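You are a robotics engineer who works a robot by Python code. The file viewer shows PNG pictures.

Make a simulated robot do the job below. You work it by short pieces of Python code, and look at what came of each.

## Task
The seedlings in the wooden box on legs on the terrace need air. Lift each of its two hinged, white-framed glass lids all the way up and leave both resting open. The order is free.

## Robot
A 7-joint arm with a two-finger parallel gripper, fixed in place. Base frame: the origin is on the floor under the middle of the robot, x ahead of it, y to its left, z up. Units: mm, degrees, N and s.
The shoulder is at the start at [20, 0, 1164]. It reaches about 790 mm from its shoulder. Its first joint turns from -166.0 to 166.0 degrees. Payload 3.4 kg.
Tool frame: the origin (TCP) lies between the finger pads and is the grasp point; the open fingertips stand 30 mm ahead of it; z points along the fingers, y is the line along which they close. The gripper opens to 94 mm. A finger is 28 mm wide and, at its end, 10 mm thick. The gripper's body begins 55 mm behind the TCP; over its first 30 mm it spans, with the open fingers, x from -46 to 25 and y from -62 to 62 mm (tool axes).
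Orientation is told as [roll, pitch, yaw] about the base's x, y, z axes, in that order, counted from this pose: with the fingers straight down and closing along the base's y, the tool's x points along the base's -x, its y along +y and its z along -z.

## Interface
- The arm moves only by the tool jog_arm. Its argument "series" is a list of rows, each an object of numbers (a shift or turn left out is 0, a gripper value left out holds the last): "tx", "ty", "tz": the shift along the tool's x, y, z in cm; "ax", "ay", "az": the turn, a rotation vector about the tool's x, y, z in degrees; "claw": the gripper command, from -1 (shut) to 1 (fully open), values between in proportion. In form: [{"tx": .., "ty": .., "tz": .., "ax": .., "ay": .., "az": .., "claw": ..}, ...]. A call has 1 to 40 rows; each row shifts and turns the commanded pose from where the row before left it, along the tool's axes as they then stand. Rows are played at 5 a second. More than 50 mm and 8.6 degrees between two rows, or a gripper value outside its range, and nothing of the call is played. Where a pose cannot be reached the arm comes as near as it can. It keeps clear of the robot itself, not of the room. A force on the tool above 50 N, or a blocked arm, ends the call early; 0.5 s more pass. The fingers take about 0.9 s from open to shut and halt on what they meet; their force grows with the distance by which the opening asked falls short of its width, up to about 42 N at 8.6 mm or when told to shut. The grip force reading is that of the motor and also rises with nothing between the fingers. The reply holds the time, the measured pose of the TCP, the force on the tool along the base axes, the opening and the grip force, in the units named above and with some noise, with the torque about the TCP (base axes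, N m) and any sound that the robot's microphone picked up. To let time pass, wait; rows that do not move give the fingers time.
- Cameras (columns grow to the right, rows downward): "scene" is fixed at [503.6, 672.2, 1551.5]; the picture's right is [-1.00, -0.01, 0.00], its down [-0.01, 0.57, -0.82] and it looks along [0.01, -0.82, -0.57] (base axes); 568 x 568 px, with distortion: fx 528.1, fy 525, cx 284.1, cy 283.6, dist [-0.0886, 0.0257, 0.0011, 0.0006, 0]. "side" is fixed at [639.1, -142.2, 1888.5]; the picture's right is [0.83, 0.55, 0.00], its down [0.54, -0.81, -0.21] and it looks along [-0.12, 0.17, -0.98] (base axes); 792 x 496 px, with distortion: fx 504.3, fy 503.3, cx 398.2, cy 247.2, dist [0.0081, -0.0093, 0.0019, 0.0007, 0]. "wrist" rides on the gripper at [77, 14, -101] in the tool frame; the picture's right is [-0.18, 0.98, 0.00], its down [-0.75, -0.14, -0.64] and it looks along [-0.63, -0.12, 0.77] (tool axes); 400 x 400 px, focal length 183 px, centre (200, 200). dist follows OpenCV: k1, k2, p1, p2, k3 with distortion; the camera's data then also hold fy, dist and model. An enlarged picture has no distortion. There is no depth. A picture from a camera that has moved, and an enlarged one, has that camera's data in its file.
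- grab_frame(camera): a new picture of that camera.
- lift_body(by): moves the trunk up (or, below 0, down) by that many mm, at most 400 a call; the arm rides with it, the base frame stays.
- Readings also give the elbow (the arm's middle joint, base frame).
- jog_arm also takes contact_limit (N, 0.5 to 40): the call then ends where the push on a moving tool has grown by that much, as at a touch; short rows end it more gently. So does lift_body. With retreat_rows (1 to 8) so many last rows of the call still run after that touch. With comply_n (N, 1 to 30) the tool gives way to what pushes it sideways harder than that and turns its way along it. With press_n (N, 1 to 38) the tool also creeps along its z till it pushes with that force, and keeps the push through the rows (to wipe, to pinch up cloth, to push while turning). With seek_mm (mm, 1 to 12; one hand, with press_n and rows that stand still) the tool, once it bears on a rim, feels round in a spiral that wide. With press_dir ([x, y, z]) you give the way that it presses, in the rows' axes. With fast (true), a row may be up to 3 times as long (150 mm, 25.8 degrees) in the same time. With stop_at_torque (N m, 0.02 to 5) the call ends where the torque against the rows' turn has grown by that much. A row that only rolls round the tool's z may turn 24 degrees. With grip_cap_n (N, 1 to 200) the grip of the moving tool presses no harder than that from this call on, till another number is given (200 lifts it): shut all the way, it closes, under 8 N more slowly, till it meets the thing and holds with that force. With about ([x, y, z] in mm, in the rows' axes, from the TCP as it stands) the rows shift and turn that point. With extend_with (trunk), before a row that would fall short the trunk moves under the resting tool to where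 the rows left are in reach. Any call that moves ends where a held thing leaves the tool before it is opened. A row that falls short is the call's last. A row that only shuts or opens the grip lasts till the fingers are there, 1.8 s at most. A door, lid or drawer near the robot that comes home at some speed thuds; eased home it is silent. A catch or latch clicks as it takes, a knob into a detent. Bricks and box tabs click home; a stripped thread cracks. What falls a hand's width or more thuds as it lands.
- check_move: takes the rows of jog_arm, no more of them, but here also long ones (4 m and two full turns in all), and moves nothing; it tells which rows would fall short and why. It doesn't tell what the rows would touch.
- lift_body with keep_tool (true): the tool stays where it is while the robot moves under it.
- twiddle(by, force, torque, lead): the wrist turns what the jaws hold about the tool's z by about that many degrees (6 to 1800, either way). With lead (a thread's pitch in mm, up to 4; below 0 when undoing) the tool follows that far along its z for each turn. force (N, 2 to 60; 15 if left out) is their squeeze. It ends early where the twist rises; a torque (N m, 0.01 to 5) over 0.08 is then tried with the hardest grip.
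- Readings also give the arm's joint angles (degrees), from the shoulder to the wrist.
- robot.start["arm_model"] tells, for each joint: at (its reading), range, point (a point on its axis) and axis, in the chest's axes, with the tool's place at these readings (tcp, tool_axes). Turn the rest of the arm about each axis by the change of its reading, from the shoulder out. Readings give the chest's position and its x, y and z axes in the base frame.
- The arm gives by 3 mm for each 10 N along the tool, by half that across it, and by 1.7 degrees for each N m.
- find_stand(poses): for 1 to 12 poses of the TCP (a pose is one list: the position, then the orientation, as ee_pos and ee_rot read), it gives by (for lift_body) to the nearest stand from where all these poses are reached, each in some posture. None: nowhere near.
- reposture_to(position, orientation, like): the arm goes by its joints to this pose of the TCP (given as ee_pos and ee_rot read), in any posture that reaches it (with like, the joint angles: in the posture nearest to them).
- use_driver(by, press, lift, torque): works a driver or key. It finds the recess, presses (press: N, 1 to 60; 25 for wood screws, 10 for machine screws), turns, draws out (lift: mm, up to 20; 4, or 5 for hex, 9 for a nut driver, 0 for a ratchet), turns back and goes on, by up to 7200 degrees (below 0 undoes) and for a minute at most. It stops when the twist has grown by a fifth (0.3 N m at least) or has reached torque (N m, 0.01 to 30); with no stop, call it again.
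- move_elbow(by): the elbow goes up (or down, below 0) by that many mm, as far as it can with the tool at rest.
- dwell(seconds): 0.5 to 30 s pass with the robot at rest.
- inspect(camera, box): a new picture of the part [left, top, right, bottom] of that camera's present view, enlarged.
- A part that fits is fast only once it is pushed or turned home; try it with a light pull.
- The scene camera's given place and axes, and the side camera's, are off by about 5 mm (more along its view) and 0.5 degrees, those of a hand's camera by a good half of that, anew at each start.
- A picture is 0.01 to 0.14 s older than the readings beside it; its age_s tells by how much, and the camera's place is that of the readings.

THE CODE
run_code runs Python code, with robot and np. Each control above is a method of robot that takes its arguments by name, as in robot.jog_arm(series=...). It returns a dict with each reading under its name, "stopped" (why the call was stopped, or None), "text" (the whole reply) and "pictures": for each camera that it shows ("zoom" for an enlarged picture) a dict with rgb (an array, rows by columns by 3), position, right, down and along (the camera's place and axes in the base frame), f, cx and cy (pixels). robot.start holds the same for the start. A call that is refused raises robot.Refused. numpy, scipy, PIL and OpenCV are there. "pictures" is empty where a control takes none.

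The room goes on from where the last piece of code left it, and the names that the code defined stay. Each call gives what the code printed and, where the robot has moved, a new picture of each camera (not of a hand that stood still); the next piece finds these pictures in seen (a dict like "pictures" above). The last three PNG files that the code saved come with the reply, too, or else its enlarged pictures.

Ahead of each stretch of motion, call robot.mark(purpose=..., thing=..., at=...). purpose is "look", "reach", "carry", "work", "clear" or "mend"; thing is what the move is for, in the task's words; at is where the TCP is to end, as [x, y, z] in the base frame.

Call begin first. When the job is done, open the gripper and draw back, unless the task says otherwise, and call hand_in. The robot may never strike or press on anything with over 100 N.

Request:
begin()

```text
The code runs in /workdir/runs/start0.
clock: 0.0
ee_pos: [319.7, 87.3, 1302.8]
ee_rot: [0.0, 0.0, -0.1]
force: [-0.4, 0.2, -0.4]
moment: [0.02, 0.03, -0.02]
gripper_width: 94.2
gripper_force: 0.1
joint angles: [-13.9, 3.3, 3.8, 88.9, 5.6, 87.8, 12.1]
elbow: [70.2, 16.2, 1482.2]
trunk travel left (down, up): [-284.0, 102.0]
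chest position: [1.0, 1.6, 1164.0]
chest axes: [[1.0, 0.0, -0.0009], [0.0, 1.0, -0.001], [0.0009, 0.001, 1.0]]
at 0 s; pictures: scene, wrist, side
```

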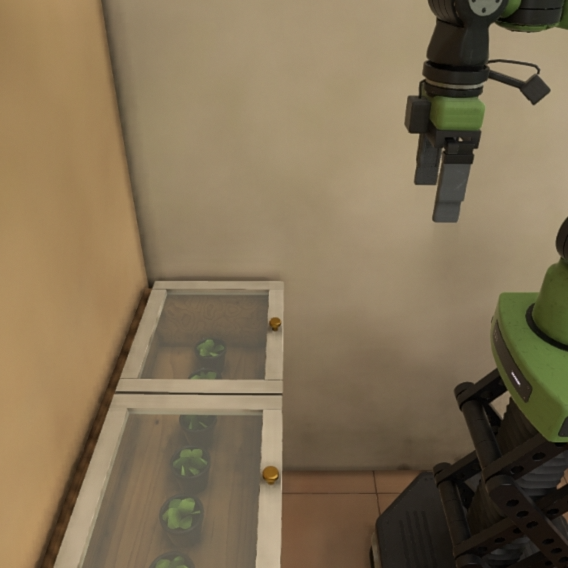

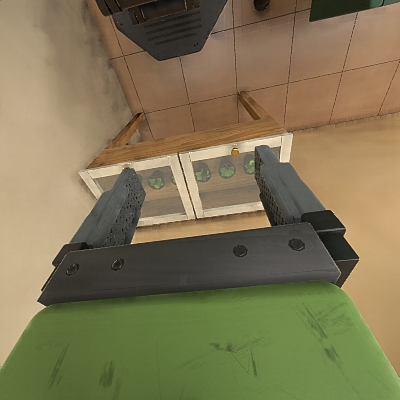

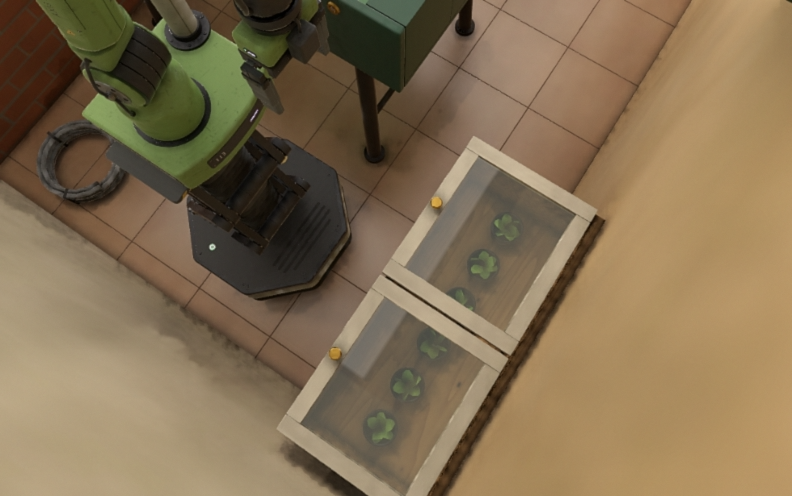

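```python
import json
s=robot.start
print({k:v for k,v in s.items() if k not in('pictures',)})
for k,p in s['pictures'].items():
    print(k,{a:(b if a!='rgb' else b.shape) for a,b in p.items()})
from PIL import Image
a=robot.inspect(camera='scene',box=[60,260,330,530])
b=robot.inspect(camera='side',box=[260,120,636,496])
for n,r in (('a',a),('b',b)):
    p=r['pictures']['zoom']
    print({a:(b if a!='rgb' else b.shape) for a,b in p.items()})
    Image.fromarray(p['rgb']).save(n+'.png')
```

```text
{'stopped': None, 'text': 'clock: 0.0\nee_pos: [319.7, 87.3, 1302.8]\nee_rot: [0.0, 0.0, -0.1]\nforce: [-0.4, 0.2, -0.4]\nmoment: [0.02, 0.03, -0.02]\ngripper_width: 94.2\ngripper_force: 0.1\njoint angles: [-13.9, 3.3, 3.8, 88.9, 5.6, 87.8, 12.1]\nelbow: [70.2, 16.2, 1482.2]\ntrunk travel left (down, up): [-284.0, 102.0]\nchest position: [1.0, 1.6, 1164.0]\nchest axes: [[1.0, 0.0, -0.0009], [0.0, 1.0, -0.001], [0.0009, 0.001, 1.0]]', 'clock': 0.0, 'ee_pos': [319.7, 87.3, 1302.8], 'ee_rot': [0.0, 0.0, -0.1], 'force': [-0.4, 0.2, -0.4], 'moment': [0.02, 0.03, -0.02], 'gripper_width': 94.2, 'gripper_force': 0.1, 'joint angles': [-13.9, 3.3, 3.8, 88.9, 5.6, 87.8, 12.1], 'elbow': [70.2, 16.2, 1482.2], 'trunk travel left (down, up)': [-284.0, 102.0], 'chest position': [1.0, 1.6, 1164.0], 'chest axes': [[1.0, 0.0, -0.0009], [0.0, 1.0, -0.001], [0.0009, 0.001, 1.0]], 'arm_model': {'at': [-13.87, 3.26, 3.85, 88.89, 5.59, 87.85, 12.13], 'range': [[-164.0, 164.0], [-84.0, 118.0], [-147.0, 147.0], [2.0, 147.0], [-84.0, 84.0], [-115.0, 115.0], [-172.0, 172.0]], 'point': [[19.1, -1.0, -153.5], [18.9, -1.1, 0.8], [24.2, 0.1, 97.2], [69.2, 13.4, 320.3], [246.8, 70.1, 348.0], [316.9, 85.1, 345.4], [317.0, 85.2, 275.4]], 'axis': [[0.0009, 0.001, -1.0], [-0.2398, 0.9708, 0.0007], [0.0542, 0.0127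, 0.9984], [-0.3043, 0.9526, 0.0044], [-0.0358, -0.0068, -0.9993], [-0.2102, 0.9777, 0.0009], [0.0009, 0.0011, -1.0]], 'slides': [False, False, False, False, False, False, False], 'tcp': [317.1, 85.4, 140.4], 'tool_axes': [[-1.0, 0.0, -0.0009], [0.0, 1.0, 0.0011], [0.0009, 0.0011, -1.0]]}}
scene {'position': array([ 503.6,  672.2, 1551.5]), 'right': array([-0.9999, -0.0124,  0.    ]), 'down': array([-0.007 ,  0.5677, -0.8232]), 'along': array([ 0.0102, -0.8232, -0.5677]), 'f': 528.1, 'cx': 284.1, 'cy': 283.6, 'fy': 525.0, 'dist': array([-0.0886,  0.0257,  0.0011,  0.0006,  0.    ]), 'model': 'radial', 'age_s': 0.12, 'rgb': (568, 568, 3)}
wrist {'position': array([ 242.5,  102.5, 1403.8]), 'right': array([ 0.1838,  0.983 , -0.001 ]), 'down': array([ 0.7547, -0.1404,  0.6409]), 'along': array([ 0.6299, -0.1186, -0.7676]), 'f': 183.1, 'cx': 200.0, 'cy': 200.0, 'age_s': 0.133, 'rgb': (400, 400, 3)}
side {'position': array([ 639.1, -142.2, 1888.5]), 'right': array([0.8332, 0.5529, 0.    ]), 'down': array([ 0.5406, -0.8147, -0.2098]), 'along': array([-0.116 ,  0.1748, -0.9777]), 'f': 504.3, 'cx': 398.2, 'cy': 247.2, 'fy': 503.3, 'dist': array([ 0.0081, -0.0093,  0.0019,  0.0007,  0.    ]), 'model': 'radial', 'age_s': 0.131, 'rgb': (496, 792, 3)}
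{'position': array([ 503.6,  672.2, 1551.5]), 'right': array([-0.9999, -0.0124,  0.    ]), 'down': array([-0.007 ,  0.5677, -0.8232]), 'along': array([ 0.0102, -0.8232, -0.5677]), 'f': 1070.4, 'cx': 471.5, 'cy': 49.0, 'age_s': 0.12, 'rgb': (568, 568, 3)}
{'position': array([ 639.1, -142.2, 1888.5]), 'right': array([0.8332, 0.5529, 0.    ]), 'down': array([ 0.5406, -0.8147, -0.2098]), 'along': array([-0.116 ,  0.1748, -0.9777]), 'f': 668.5, 'cx': 330.2, 'cy': 169.1, 'age_s': 0.131, 'rgb': (498, 792, 3)}
at 0 s; pictures: a.png, b.png
```

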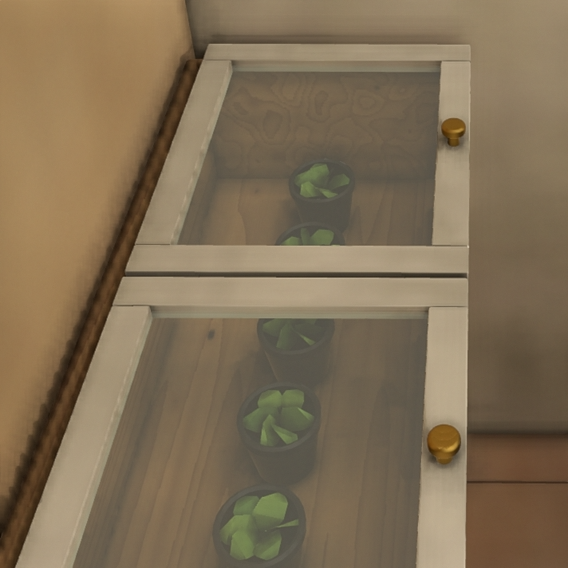

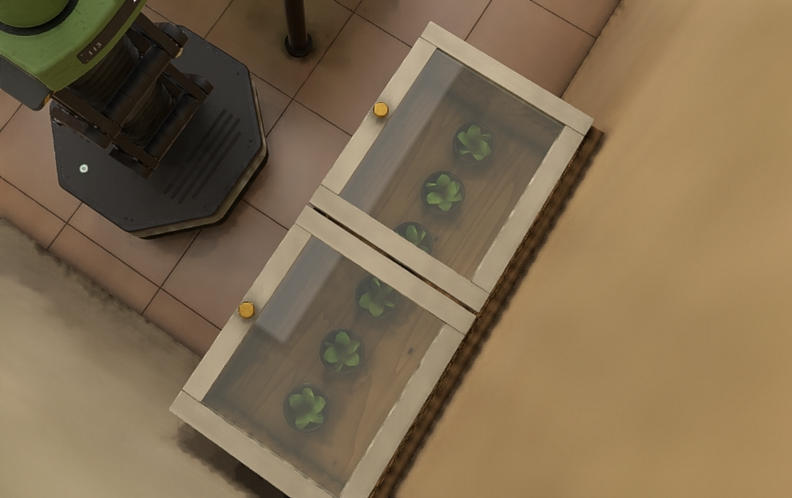

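```python
Z={}
def zoom(n,cam,box):
    r=robot.inspect(camera=cam,box=box); p=r['pictures']['zoom']; Z[n]=p
    Image.fromarray(p['rgb']).save(n+'.png'); print(n,p['f'],p['cx'],p['cy'],p['rgb'].shape); return p
Z['a']=a['pictures']['zoom'];Z['b']=b['pictures']['zoom']
zoom('c','scene',[130,270,300,440])
zoom('d','side',[360,130,520,300])
zoom('e','side',[270,270,430,440])
```

```text
c 1729.4 514.1 45.2 (568, 568, 3)
d 1474.2 273.8 343.4 (498, 792, 3)
e 1479.8 537.3 -66.9 (498, 792, 3)
at 0 s; pictures: c.png, d.png, e.png
```

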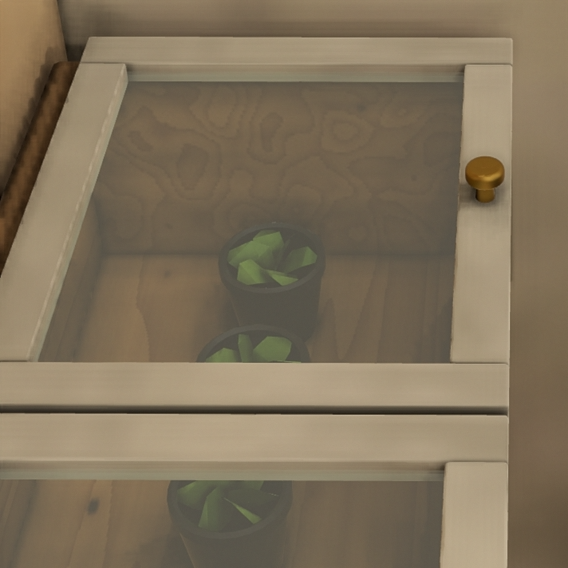

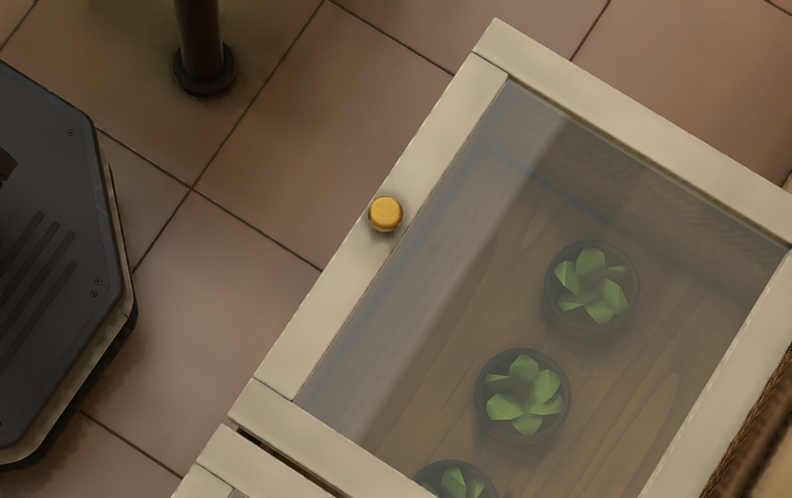

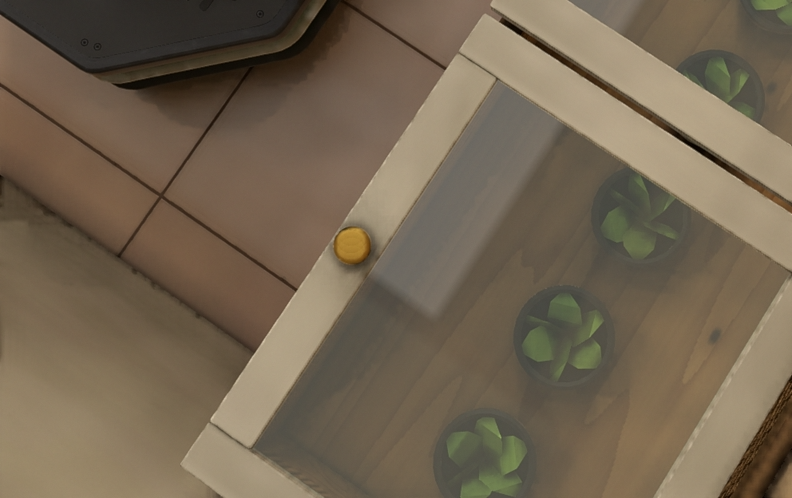

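```python
import cv2
np.set_printoptions(precision=1,suppress=True)
def ray(p,uv):
    u,v=uv
    if 'dist' in p:
        K=np.array([[p['f'],0,p['cx']],[0,p['fy'],p['cy']],[0,0,1]])
        x,y=cv2.undistortPoints(np.array([[[u,v]]],float),K,np.array(p['dist']))[0,0]
    else: x,y=(u-p['cx'])/p['f'],(v-p['cy'])/p['f']
    d=np.array(p['along'])+x*np.array(p['right'])+y*np.array(p['down'])
    return np.array(p['position'],float),d/np.linalg.norm(d)
def tri(*obs):
    A=np.zeros((3,3));B=np.zeros(3);rs=[ray(p,uv) for p,uv in obs]
    for o,d in rs:
        M=np.eye(3)-np.outer(d,d);A+=M;B+=M@o
    X=np.linalg.solve(A,B)
    return X,np.array([np.linalg.norm(np.cross(X-o,d)) for o,d in rs])
def proj(p,X):
    q=np.array(X,float)-p['position'];x,y,z=q@p['right'],q@p['down'],q@p['along']
    if 'dist' in p:
        K=np.array([[p['f'],0,p['cx']],[0,p['fy'],p['cy']],[0,0,1]])
        return cv2.projectPoints(np.array([[x,y,z]]),np.zeros(3),np.zeros(3),K,np.array(p['dist']))[0][0,0]
    return np.array([p['cx']+p['f']*x/z,p['cy']+p['f']*y/z])
def onz(p,uv,z):
    o,d=ray(p,uv);return o+d*(z-o[2])/d[2]
print('knob R top',tri((Z['c'],(484.5,168)),(Z['e'],(352,245))))
print('knob L top',tri((Z['a'],(444,437)),(Z['d'],(385,212))))
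print('R lid near-left corner',tri((Z['c'],(508,407)),(Z['e'],(485,14))))
print('L lid near-right corner',tri((Z['c'],(508,416)),(Z['d'],(228,415))))
print('R lid near-right corner',tri((Z['c'],(512,39)),(Z['e'],(181,464))))
print('R lid far-left corner',tri((Z['a'],(126,271)),(Z['b'],(475,316))))
print('L lid far-right corner',tri((Z['a'],(123,278)),(Z['b'],(479,311))))
print('R inner far-left',tri((Z['a'],(173,244)),(Z['b'],(447,324))))
print('R inner near-left',tri((Z['c'],(451,362)),(Z['e'],(496,79))))
print('R inner near-right',tri((Z['c'],(465,65)),(Z['e'],(250,448))))
print('L inner near-right',tri((Z['c'],(447,462)),(Z['d'],(292,400))))
```

```text
knob R top (array([ 532.2, -209.4,  846.5]), array([1.6, 1.6]))
knob L top (array([529.9, 171.4, 848.8]), array([0.7, 0.7]))
R lid near-left corner (array([514.9, -22.7, 821.7]), array([0.8, 0.8]))
L lid near-right corner (array([515. , -14.8, 822.8]), array([0.6, 0.6]))
R lid near-right corner (array([ 516.6, -396. ,  820.8]), array([1.9, 1.9]))
R lid far-left corner (array([830.8, -21.6, 821.2]), array([0.6, 0.6]))
L lid far-right corner (array([831.3, -11.9, 822.2]), array([0., 0.]))
R inner far-left (array([798.3, -56.7, 821.1]), array([1.8, 1.8]))
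R inner near-left (array([548.5, -57.6, 822.2]), array([1.2, 1.2]))
R inner near-right (array([ 550.2, -361.3,  821.3]), array([2.2, 2.2]))
L inner near-right (array([547.9,  20.3, 823.5]), array([0.6, 0.6]))
at 0 s; pictures: none, as the robot has not moved
```

```python
zoom('f','scene',[100,270,200,420])
zoom('g','side',[540,180,640,260])
zoom('h','scene',[240,445,300,505])
```

```text
f 1957.3 787.0 51.4 (568, 568, 3)
g 3132.5 -793.4 418.8 (498, 792, 3)
h 4798.9 414.6 -1486.0 (568, 568, 3)
at 0 s; pictures: f.png, g.png, h.png
```

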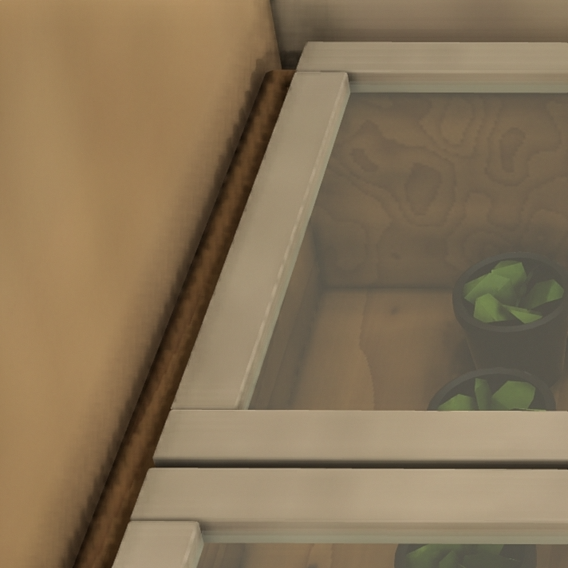

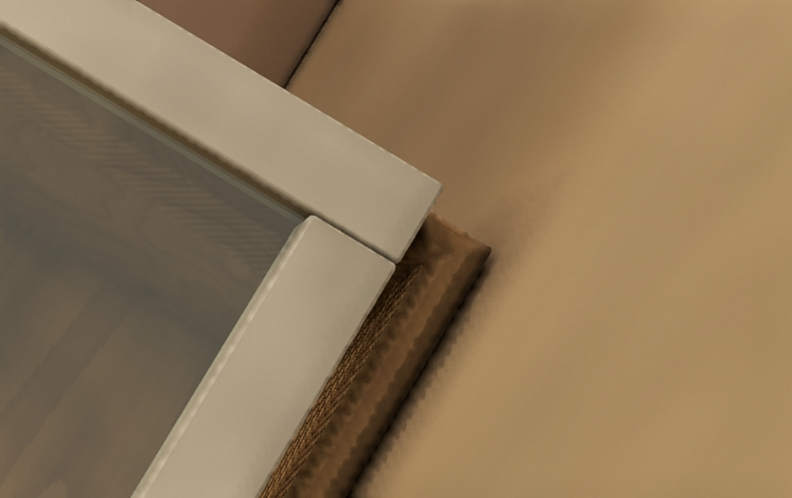

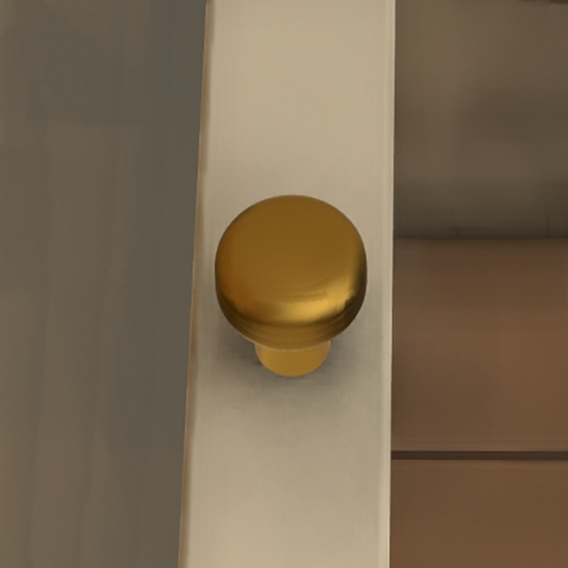

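```python
zoom('i','wrist',[170,100,310,240])
zoom('j','wrist',[70,110,210,250])
zoom('k','side',[460,310,560,400])
```

```text
i 523.1 85.7 285.7 (400, 400, 3)
j 523.1 371.4 257.1 (400, 400, 3)
k 2792.3 -221.7 -347.2 (498, 792, 3)
at 0 s; pictures: i.png, j.png, k.png
```

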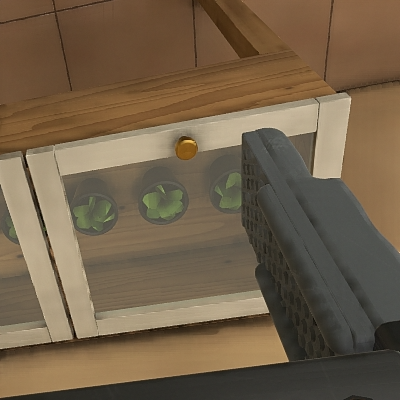

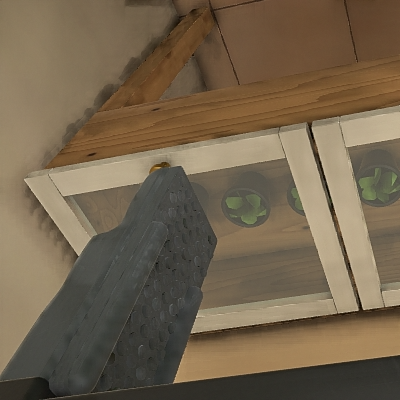

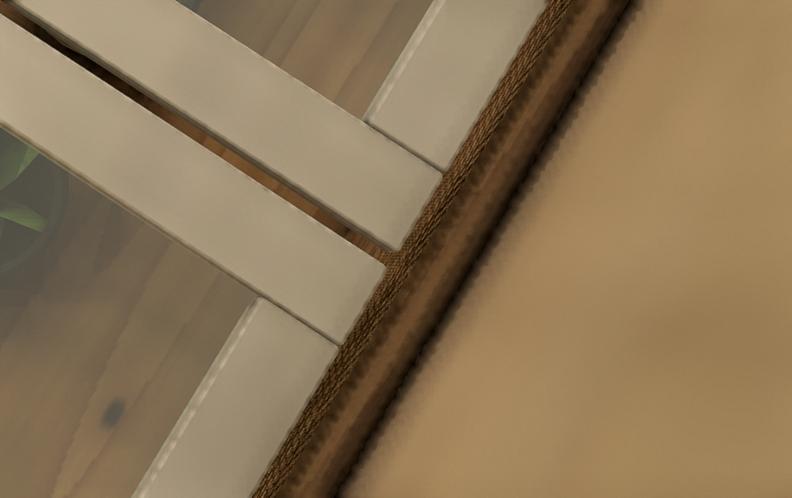

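```python
P=s['pictures']
print('back wall floor',onz(P['side'],(690,2),0),onz(Z['g'],(287,87),0),onz(Z['g'],(338,2),0), onz(Z['b'],(566,92),0),onz(Z['b'],(620,2),0))
print('right wall floor',onz(P['scene'],(300,471),0),onz(P['scene'],(400,469),0),onz(Z['e'],(250,350),0),onz(Z['e'],(2,177),0))
print('wall corner',[onz(P['scene'],uv,z) for uv,z in (((150,285),800),((104,0),1400))])
print('ledge far end', tri((Z['f'],(270,70)),(Z['b'],(365,520))))
for z in (822,810,800,790,780,750): print(z,onz(Z['f'],(270,70),z),onz(Z['f'],(78,566),z),onz(Z['g'],(491,247),z),onz(Z['k'],(632,0),z),onz(Z['k'],(338,497),z))
print('L far-left',onz(Z['g'],(441,184),823))
print('L near-left',onz(Z['d'],(497,17),823), tri((Z['d'],(497,17)),(Z['i'],(351,97))))
print('knob L',tri((Z['h'],(291,252)),(Z['d'],(385,212)),(Z['i'],(187,150))))
d=np.linalg.norm(np.array([530,171,845])-P['scene']['position']); dz=(np.array([530,171,845])-P['scene']['position'])@P['scene']['along']
print(152*dz/4798.9, 76*dz/4798.9)
print('stem base', onz(Z['h'],(293,344),823), onz(Z['c'],(485,196),822))
print(robot.start['arm_model'])
```

```text
back wall floor [ 858.5 1782.1    0. ] [864.6 750.8   0. ] [863.8 818.    0. ] [867.9 776.4   0. ] [ 863.8 1119.4    0. ]
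right wall floor [ 462.9 -438.5    0. ] [ 117.3 -448.3    0. ] [ 410.6 -437.4    0. ] [  26.6 -439.7    0. ]
wall corner [array([ 853.9, -407.3,  800. ]), array([1028.7, -950.4, 1400. ])]
ledge far end (array([ 848.9, -361.5,  821.2]), array([2.6, 2.6]))
822 [ 851.2 -360.3  822. ] [848.3  49.4 822. ] [855.4 350.3 822. ] [857.9 115.5 822. ] [ 858.8 -101.9  822. ]
810 [ 856.9 -377.2  810. ] [854.   39.1 810. ] [857.9 355.8 810. ] [860.4 118.4 810. ] [ 861.2 -101.5  810. ]
800 [ 861.7 -391.4  800. ] [858.7  30.6 800. ] [859.9 360.5 800. ] [862.4 120.8 800. ] [ 863.3 -101.1  800. ]
790 [ 866.5 -405.5  790. ] [863.5  22.1 790. ] [861.9 365.1 790. ] [864.5 123.2 790. ] [ 865.4 -100.7  790. ]
780 [ 871.2 -419.7  780. ] [868.2  13.5 780. ] [863.9 369.7 780. ] [866.5 125.6 780. ] [ 867.4 -100.3  780. ]
750 [ 885.5 -462.2  750. ] [882.4 -12.1 750. ] [870.  383.6 750. ] [872.7 132.9 750. ] [873.6 -99.2 750. ]
L far-left [829.4 360.4 823. ]
L near-left [513.8 360.  823. ] (array([512. , 362.9, 808.5]), array([3.6, 3.6]))
knob L (array([528.2, 169.5, 843.7]), array([3. , 3.2, 4.1]))
25.78058510075226 12.89029255037613
stem base [530.8 171.1 823. ] [ 533.7 -210.2  822. ]
{'at': [-13.87, 3.26, 3.85, 88.89, 5.59, 87.85, 12.13], 'range': [[-164.0, 164.0], [-84.0, 118.0], [-147.0, 147.0], [2.0, 147.0], [-84.0, 84.0], [-115.0, 115.0], [-172.0, 172.0]], 'point': [[19.1, -1.0, -153.5], [18.9, -1.1, 0.8], [24.2, 0.1, 97.2], [69.2, 13.4, 320.3], [246.8, 70.1, 348.0], [316.9, 85.1, 345.4], [317.0, 85.2, 275.4]], 'axis': [[0.0009, 0.001, -1.0], [-0.2398, 0.9708, 0.0007], [0.0542, 0.0127, 0.9984], [-0.3043, 0.9526, 0.0044], [-0.0358, -0.0068, -0.9993], [-0.2102, 0.9777, 0.0009], [0.0009, 0.0011, -1.0]], 'slides': [False, False, False, False, False, False, False], 'tcp': [317.1, 85.4, 140.4], 'tool_axes':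 [[-1.0, 0.0, -0.0009], [0.0, 1.0, 0.0011], [0.0009, 0.0011, -1.0]]}
at 0 s; pictures: none, as the robot has not moved
```

```python
zoom('l','wrist',[230,80,300,150])
zoom('m','wrist',[70,130,140,200])
zoom('n','scene',[390,50,568,228])
for n in 'lm':
    Image.fromarray(Z[n]['rgb']).resize((800,800),Image.LANCZOS).save(n+'.png')
```

```text
l 1046.1 -171.4 685.7 (400, 400, 3)
m 1046.1 742.9 400.0 (400, 400, 3)
n 1585.3 -319.4 736.2 (568, 568, 3)
at 0 s; pictures: n.png, l.png, m.png
```

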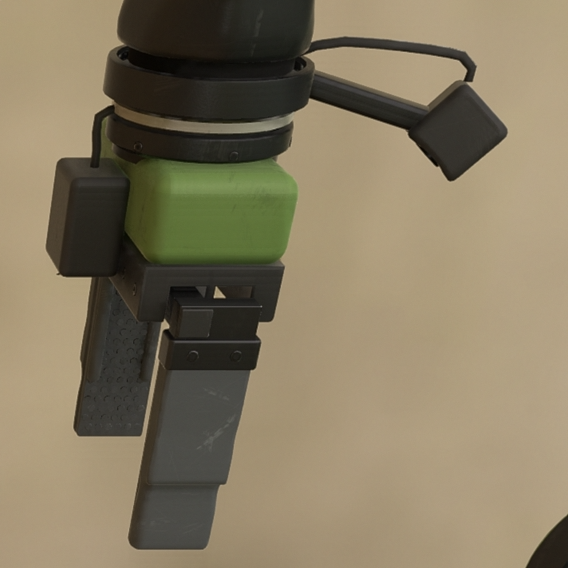

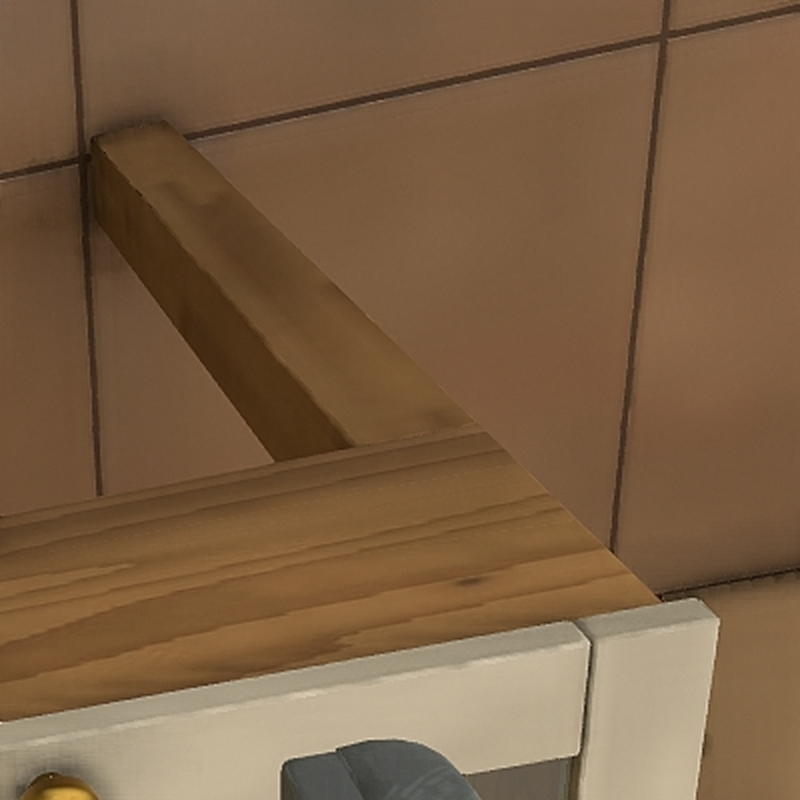

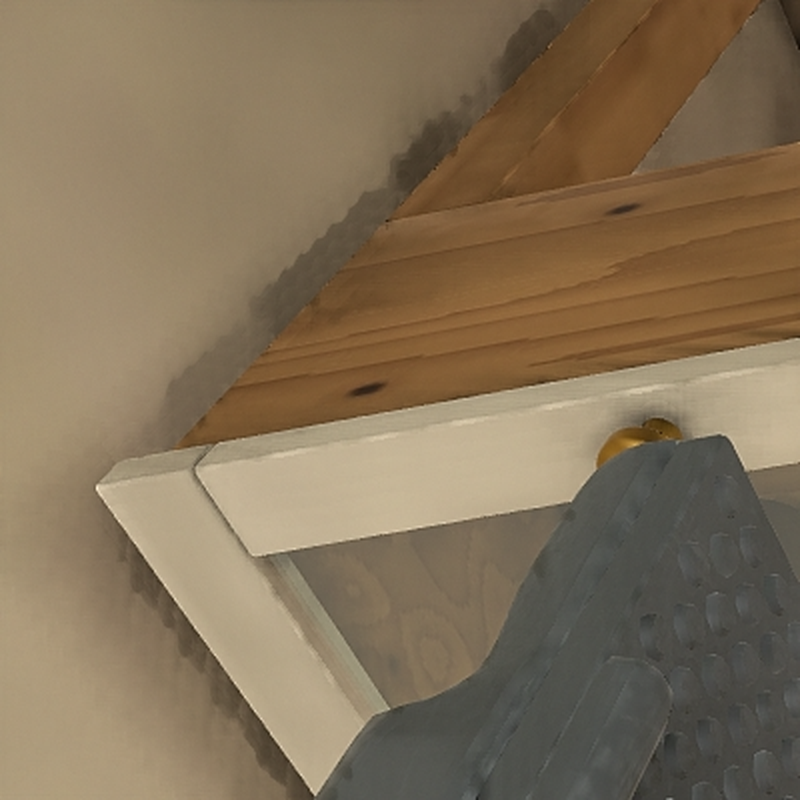

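```python
l,m=Z['l'],Z['m']
h=lambda u,v:(u/2,v/2)
print('foot', onz(l,h(167,119),0),onz(l,h(92,135),0))
print('lid L corner top',onz(l,h(720,621),822),'R',onz(m,h(95,488),822))
def onx(p,uv,x):
    o,d=ray(p,uv);return o+d*(x-o[0])/d[0]
def ony(p,uv,y):
    o,d=ray(p,uv);return o+d*(y-o[1])/d[1]
xl=onz(l,h(720,621),822);xr=onz(m,h(95,488),822)
print('lid bottom',onx(l,h(699,597),xl[0]),onx(m,h(120,460),xr[0]))
for dy in (-4,0,4):
  print(dy,'box corner',ony(l,h(662,601),xl[1]+dy),ony(l,h(480,425),xl[1]+dy),ony(m,h(175,449),xr[1]-dy),ony(m,h(385,221),xr[1]-dy))
from scipy.spatial.transform import Rotation as Ro
from scipy.optimize import least_squares
AM=robot.start['arm_model']
R0=np.array([[-1,0,0],[0,1,0],[0,0,-1.]])
def Rof(rpy): return Ro.from_euler('xyz',rpy,degrees=True).as_matrix()@R0
def rpyof(R): return Ro.from_matrix(R@R0.T).as_euler('xyz',degrees=True)
def fk(q,chest=np.array([1,1.6,1164.])):
    R=np.eye(3);t=np.zeros(3);pts=[]
    for i in range(7):
        p=np.array(AM['point'][i]);ax=np.array(AM['axis'][i]);ax=ax/np.linalg.norm(ax)
        pts.append(R@p+t+chest)
        Ri=Ro.from_rotvec(ax*np.radians(q[i]-AM['at'][i])).as_matrix()
        t=t+R@(p-Ri@p);R=R@Ri
    return R@np.array(AM['tcp'])+t+chest,R@np.array(AM['tool_axes']).T,np.array(pts)
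print(fk(AM['at']))
H=np.array([831.,811.])
def lidpt(u,n,th,y):
    t=np.radians(th);n=n+822-H[1]
    return np.array([H[0]-u*np.cos(t)+n*np.sin(t),y,H[1]+u*np.sin(t)+n*np.cos(t)])
for y in (171,-210):
  for th in (0,30,50,55,60,65,70):
    for al in (90,105):
        p=lidpt(315,18,th,y)
        r=robot.find_stand(poses=[list(map(float,p))+[0,-(al-th),0]])
        print(y,th,al,p,r['text'][:100])
```

```text
foot [514.3 352.4   0. ] [514.4 309.    0. ]
lid L corner top [506.3 353.8 822. ] R [ 509.1 -404.2  822. ]
lid bottom [506.3 354.9 803.8] [ 509.1 -405.1  804.2]
-4 box corner [511.2 349.8 790.9] [511.7 349.8 614.5] [ 516.9 -400.2  785.5] [ 515.6 -400.2  608.5]
0 box corner [515.6 353.8 781. ] [516.  353.8 601.7] [ 519.1 -404.2  780.6] [ 517.8 -404.2  602.2]
4 box corner [519.9 357.8 771.1] [520.4 357.8 589. ] [ 521.3 -408.2  775.6] [ 520.  -408.2  595.9]
(array([ 318.1,   87. , 1304.4]), array([[-1.,  0.,  0.],
       [ 0.,  1.,  0.],
       [-0.,  0., -1.]]), array([[  20.1,    0.6, 1010.5],
       [  19.9,    0.5, 1164.8],
       [  25.2,    1.7, 1261.2],
       [  70.2,   15. , 1484.3],
       [ 247.8,   71.7, 1512. ],
       [ 317.9,   86.7, 1509.4],
       [ 318. ,   86.8, 1439.4]]))
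171 0 90 [516. 171. 840.] by: 0.0
171 0 105 [516. 171. 840.] by: -100.0
171 30 90 [572.7 171.  993.6] by: 0.0
171 30 105 [572.7 171.  993.6] by: 0.0
171 50 90 [ 650.7  171.  1070.9] by: 0.0
171 50 105 [ 650.7  171.  1070.9] by: 0.0
171 55 90 [ 674.1  171.  1085.7] by: None
171 55 105 [ 674.1  171.  1085.7] by: 0.0
171 60 90 [ 698.6  171.  1098.3] by: None
171 60 105 [ 698.6  171.  1098.3] by: None
171 65 90 [ 724.2  171.  1108.7] by: None
171 65 105 [ 724.2  171.  1108.7] by: None
171 70 90 [ 750.5  171.  1116.9] by: None
171 70 105 [ 750.5  171.  1116.9] by: None
-210 0 90 [ 516. -210.  840.] by: -100.0
-210 0 105 [ 516. -210.  840.] by: -100.0
-210 30 90 [ 572.7 -210.   993.6] by: 0.0
-210 30 105 [ 572.7 -210.   993.6] by: 0.0
-210 50 90 [ 650.7 -210.  1070.9] by: 0.0
-210 50 105 [ 650.7 -210.  1070.9] by: 0.0
-210 55 90 [ 674.1 -210.  1085.7] by: None
-210 55 105 [ 674.1 -210.  1085.7] by: 0.0
-210 60 90 [ 698.6 -210.  1098.3] by: None
-210 60 105 [ 698.6 -210.  1098.3] by: None
-210 65 90 [ 724.2 -210.  1108.7] by: None
-210 65 105 [ 724.2 -210.  1108.7] by: None
-210 70 90 [ 750.5 -210.  1116.9] by: None
-210 70 105 [ 750.5 -210.  1116.9] by: None
at 0 s; pictures: scene, wrist, side
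```

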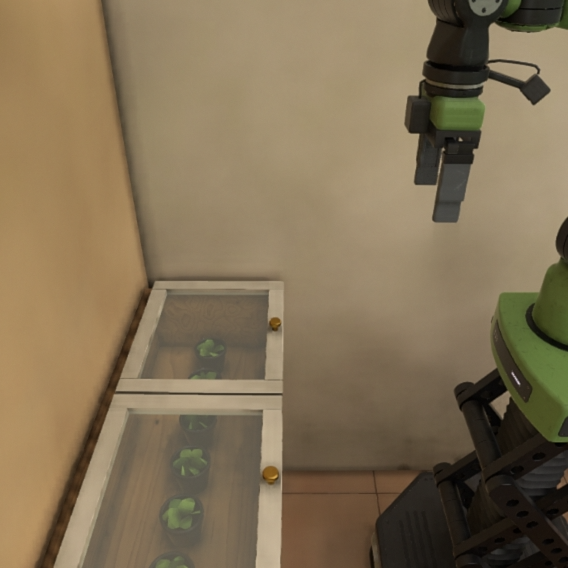

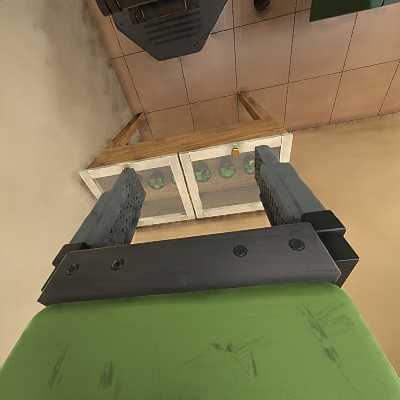

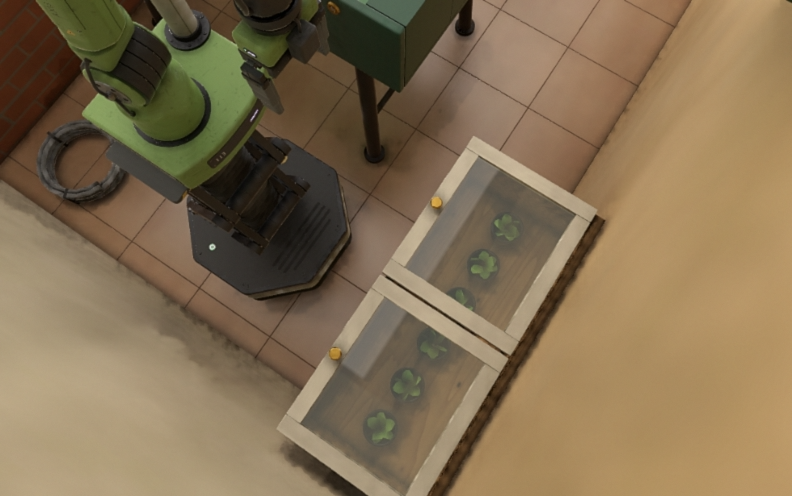

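```python
def rows_between(poses,p,R,claws=None):
    rows=[]
    for i,(p2,R2) in enumerate(poses):
        d=R.T@(np.array(p2)-p)/10; w=Ro.from_matrix(R.T@R2).as_rotvec(degrees=True)
        r=dict(tx=float(d[0]),ty=float(d[1]),tz=float(d[2]),ax=float(w[0]),ay=float(w[1]),az=float(w[2]))
        if claws is not None and claws[i] is not None: r['claw']=float(claws[i])
        rows.append(r);p,R=np.array(p2,float),R2
    return rows
def tcp_for_edge(E,phi):
    R=Rof([0,-phi,0]); return np.array(E)-30*R[:,2]+14*R[:,0],R
yc=-18.5
poses=[(np.array([460,yc,782.]),Rof([0,-90,0]))]+[tcp_for_edge(lidpt(u,-18,th,yc),90) for u,th in ((308,0),(308,6),(295,20),(295,45),(295,70),(295,85),(295,90),(295,93))]
for p,R in poses: print(p,robot.find_stand(poses=[list(map(float,p))+[0,-90,0]])['text'])
print('all',robot.find_stand(poses=[list(map(float,p))+[0,-90,0] for p,R in poses[:-1]])['text'])
p0=np.array(s['ee_pos']);Rs=Rof(s['ee_rot'])
for dz in (0,60,100,140):
    ps=[(np.array([450,35,1050.+dz/2]),Rof([0,-45,0]))]+[(p+[0,0,dz],R) for p,R in poses]
    print(dz,robot.check_move(series=rows_between(ps,p0,Rs))['text'])
# scene camera check against the fingertips
for sx in (-14,14):
    for y in (57,-47):
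        print(sx,y,proj(Z['n'],p0+[sx,y,-30]))
```

```text
[460.  -18.5 782. ] by: 0.0
[493.  -18.5 790. ] by: 0.0
[494.  -18.5 822.2] by: 0.0
[521.4 -18.5 891.3] by: 0.0
[ 587.5  -18.5 1000.6] by: 0.0
[ 693.5  -18.5 1071.8] by: -100.0
[ 768.3  -18.5 1090.3] by: 0.0
[ 794.   -18.5 1092. ] by: None
[ 809.4  -18.5 1092. ] by: None
all by: None
0 would fall short: row 10 (row 10: the arm is stretched; short by 4.0 mm and 0.0 degrees; the last pose is in reach with the trunk moved by -50.0 mm; with extend_with the robot looks for a place from which the rows are in reach)
60 would fall short: row 2 (row 2: joint 6 at its end (1 is at the shoulder); short by 6.0 mm and 1.0 degrees; another posture of the arm reaches the last pose; with extend_with the robot looks for a place from which the rows are in reach)
100 would fall short: row 2 (row 2: joint 6 at its end (1 is at the shoulder); short by 12.0 mm and 3.0 degrees; another posture of the arm reaches the last pose; with extend_with the robot looks for a place from which the rows are in reach)
140 would fall short: row 2, 10 (row 2: joint 6 at its end (1 is at the shoulder); short by 10.0 mm and 2.0 degrees; the last pose is in reach with the trunk moved by 50.0 mm; with extend_with the robot looks for a place from which the rows are in reach)
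-14 57 [229.2 551.4]
-14 -47 [162.8 436.4]
14 57 [153.8 550.9]
14 -47 [ 97.  436.1]
at 0 s; pictures: scene, wrist, side
```

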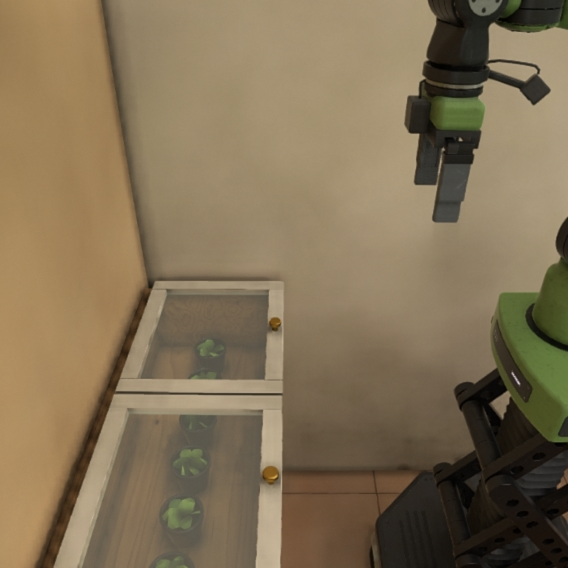

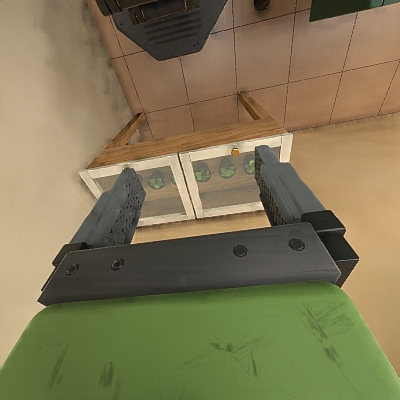

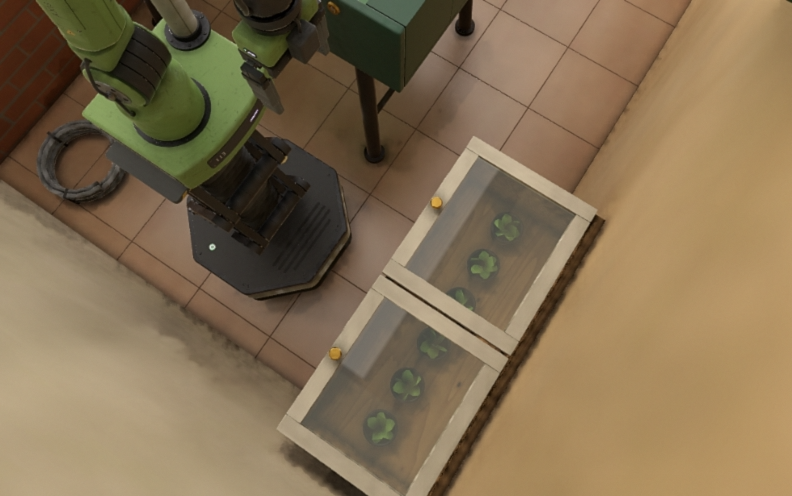

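```python
def ease(n):
    # trapezoid-like smooth progress
    v=np.minimum(1,np.minimum(np.arange(1,n+1),np.arange(n,0,-1))/3.5); return np.cumsum(v)/v.sum()
pe=np.array([458,-21,780.]); pc=np.array([455,-10,1120.])
ps=[]
for t in ease(17):
    p=(1-t)**2*p0+2*t*(1-t)*pc+t*t*pe
    ps.append((p,Rof([0,-85*t,0])))
rows=rows_between(ps,p0,Rs,claws=[1-1.27*min(1,t*1.4) for t in ease(17)])
print(max(np.linalg.norm([r['tx'],r['ty'],r['tz']]) for r in rows),max(abs(r['ay']) for r in rows))
print(robot.check_move(series=rows)['text'])
def ik(p,R,q0,chest=np.array([1,1.6,1164.])):
    rg=np.array(AM['range'])
    def f(q):
        a,b,_=fk(q,chest);return np.r_[a-p,Ro.from_matrix(b.T@R).as_rotvec(degrees=True)*4,(q-q0)*0.02]
    return least_squares(f,q0,bounds=(rg[:,0],rg[:,1])).x
q=np.array(AM['at'])
for p,R in ps:
    q=ik(p,R,q);a,b,pts=fk(q);print(p,q,'elbow',pts[3],'wrist',pts[5])
```

```text
4.403210589399577 5.891089108910903
every row is in reach
[ 325.    83.5 1295.5] [-14.5   3.2   2.8  91.    6.9  84.3  10.4] elbow [  69.8   14.8 1484.4] wrist [ 319.    83.4 1500.4]
[ 335.3   76.  1280.5] [-13.9   2.4   2.1  95.3   7.   77.4   9.2] elbow [  66.1   12.9 1485. ] wrist [ 317.2   76.  1484.7]
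[ 350.    65.4 1257.1] [-12.9   1.7   1.1 101.9   6.3  66.5   8. ] elbow [  62.3   10.6 1485.6] wrist [ 314.    65.3 1459. ]
[ 365.9   53.7 1228.5] [-11.7   1.5   0.1 109.7   5.5  53.1   7. ] elbow [  61.5    8.8 1485.8] wrist [ 309.4   53.7 1425.5]
[ 380.6   42.9 1198.3] [-10.6   2.3  -1.  117.3   4.6  38.8   6.1] elbow [  66.2    8.3 1485.1] wrist [ 304.2   42.9 1388.5]
[ 394.    32.9 1166.6] [ -9.4   4.5  -1.9 124.6   3.7  23.3   5.2] elbow [  78.6    8.8 1483.1] wrist [ 298.5   32.9 1347.9]
[ 406.1   23.8 1133.4] [ -8.2   8.5  -2.8 131.4   2.7   6.6   4.4] elbow [ 100.9   10.1 1478.1] wrist [ 292.5   23.7 1304. ]
[ 417.    15.4 1098.6] [ -6.7  14.9  -3.5 137.1   1.5 -11.4   3.4] elbow [ 135.    11.6 1467.2] wrist [ 286.4   15.4 1256.7]
[ 426.6    7.9 1062.4] [ -4.8  23.8  -3.7 141.3  -0.  -30.5   2. ] elbow [ 180.7   11.5 1445.6] wrist [ 280.5    7.9 1206.2]
[ 434.9    1.2 1024.7] [ -2.1  35.1  -3.  143.3  -2.  -49.7  -0.4] elbow [ 232.9    6.4 1408.6] wrist [ 274.8    1.2 1152.7]
[441.9  -4.6 985.4] [  4.   47.9   2.2 142.5  -3.3 -67.5  -5.9] elbow [ 281.3  -16.8 1355.1] wrist [ 269.5   -4.6 1096.4]
[447.7  -9.6 944.6] [  6.4  61.6   9.4 138.6  16.6 -82.6   8.2] elbow [ 317.9  -27.5 1288.3] wrist [ 264.8   -9.6 1037.3]
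[452.2 -13.8 902.4] [  6.4  74.1   7.7 131.5  17.2 -94.2   8.6] elbow [ 337.3  -30.3 1220.6] wrist [260.8 -13.9 975.8]
[455.4 -17.2 858.6] [   5.8   85.8    5.8  121.5   17.3 -102.1    9.9] elbow [ 342.2  -28.6 1154.3] wrist [257.5 -17.2 912. ]
[457.2 -19.4 819.8] [   5.2   95.6    4.4  110.6   16.9 -106.3   10.9] elbow [ 336.   -25.3 1099.6] wrist [255.3 -19.5 855.6]
[457.8 -20.5 793.4] [   4.7  102.1    3.6  102.1   16.5 -107.8   11.6] elbow [ 326.7  -22.4 1064. ] wrist [254.2 -20.6 817.2]
[458. -21. 780.] [   4.4  105.4    3.2   97.3   16.2 -108.1   11.8] elbow [ 320.5  -20.8 1046.3] wrist [253.8 -21.1 797.9]
at 0 s; pictures: scene, wrist, side
```

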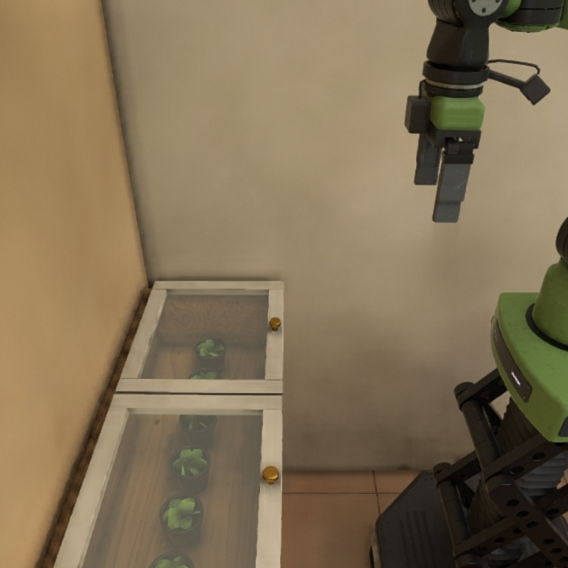

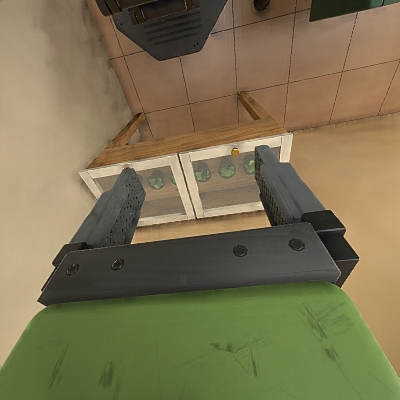

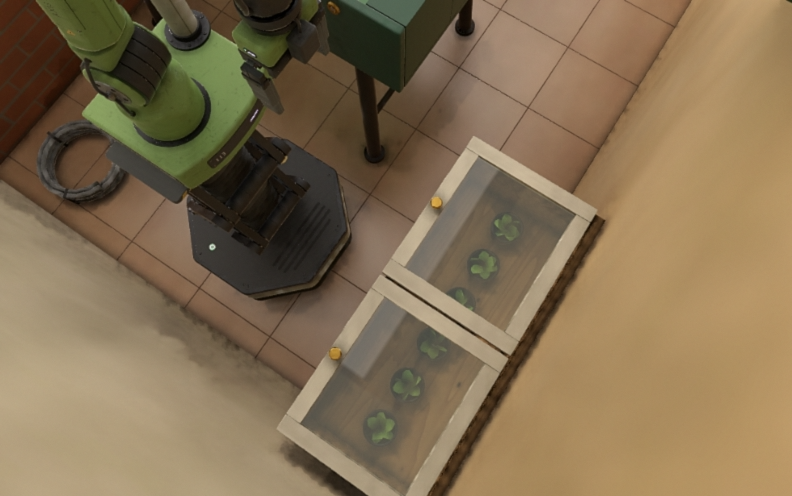

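```python
pe=np.array([456,-21,780.]); pc=np.array([452,-10,1120.])
ps=[]
for t in ease(19):
    ps.append(((1-t)**2*p0+2*t*(1-t)*pc+t*t*pe,Rof([0,-85*t,0])))
rows=rows_between(ps,p0,Rs,claws=[1-1.27*min(1,t*1.4) for t in ease(19)])
robot.mark(purpose='reach',thing='front lip of the two glass lids',at=[float(v) for v in pe])
r=robot.jog_arm(series=rows);print(r['text'])
cmd=ps[-1]
zoom('o','scene',[240,350,360,470])
zoom('p','side',[330,225,430,315])
zoom('q','wrist',[120,100,280,260])
Image.fromarray(Z['q']['rgb']).resize((800,800),Image.LANCZOS).save('q.png')
```

```text
clock: 5.1
ee_pos: [452.1, -22.3, 779.9]
ee_rot: [-2.6, -84.7, 2.9]
force: [0.9, 0.0, -0.4]
moment: [0.0, 0.03, 0.0]
gripper_width: 34.0
gripper_force: 0.0
joint angles: [10.7, 107.2, 13.2, 97.5, 39.6, -111.2, 23.2]
elbow: [316.3, -49.9, 1036.9]
joints allow a turn about the tool's z of: [200.0, -200.0]
trunk travel left (down, up): [-284.0, 102.0]
chest position: [1.2, 0.9, 1164.0]
chest axes: [[1.0, 0.0, -0.0015], [0.0, 1.0, -0.0005], [0.0015, 0.0005, 1.0]]
o 2442.6 209.5 -309.2 (568, 568, 3)
p 2787.2 496.6 123.1 (498, 792, 3)
q 457.7 200.0 250.0 (400, 400, 3)
at 5 s; pictures: scene, wrist, side, o.png, p.png, q.png
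```

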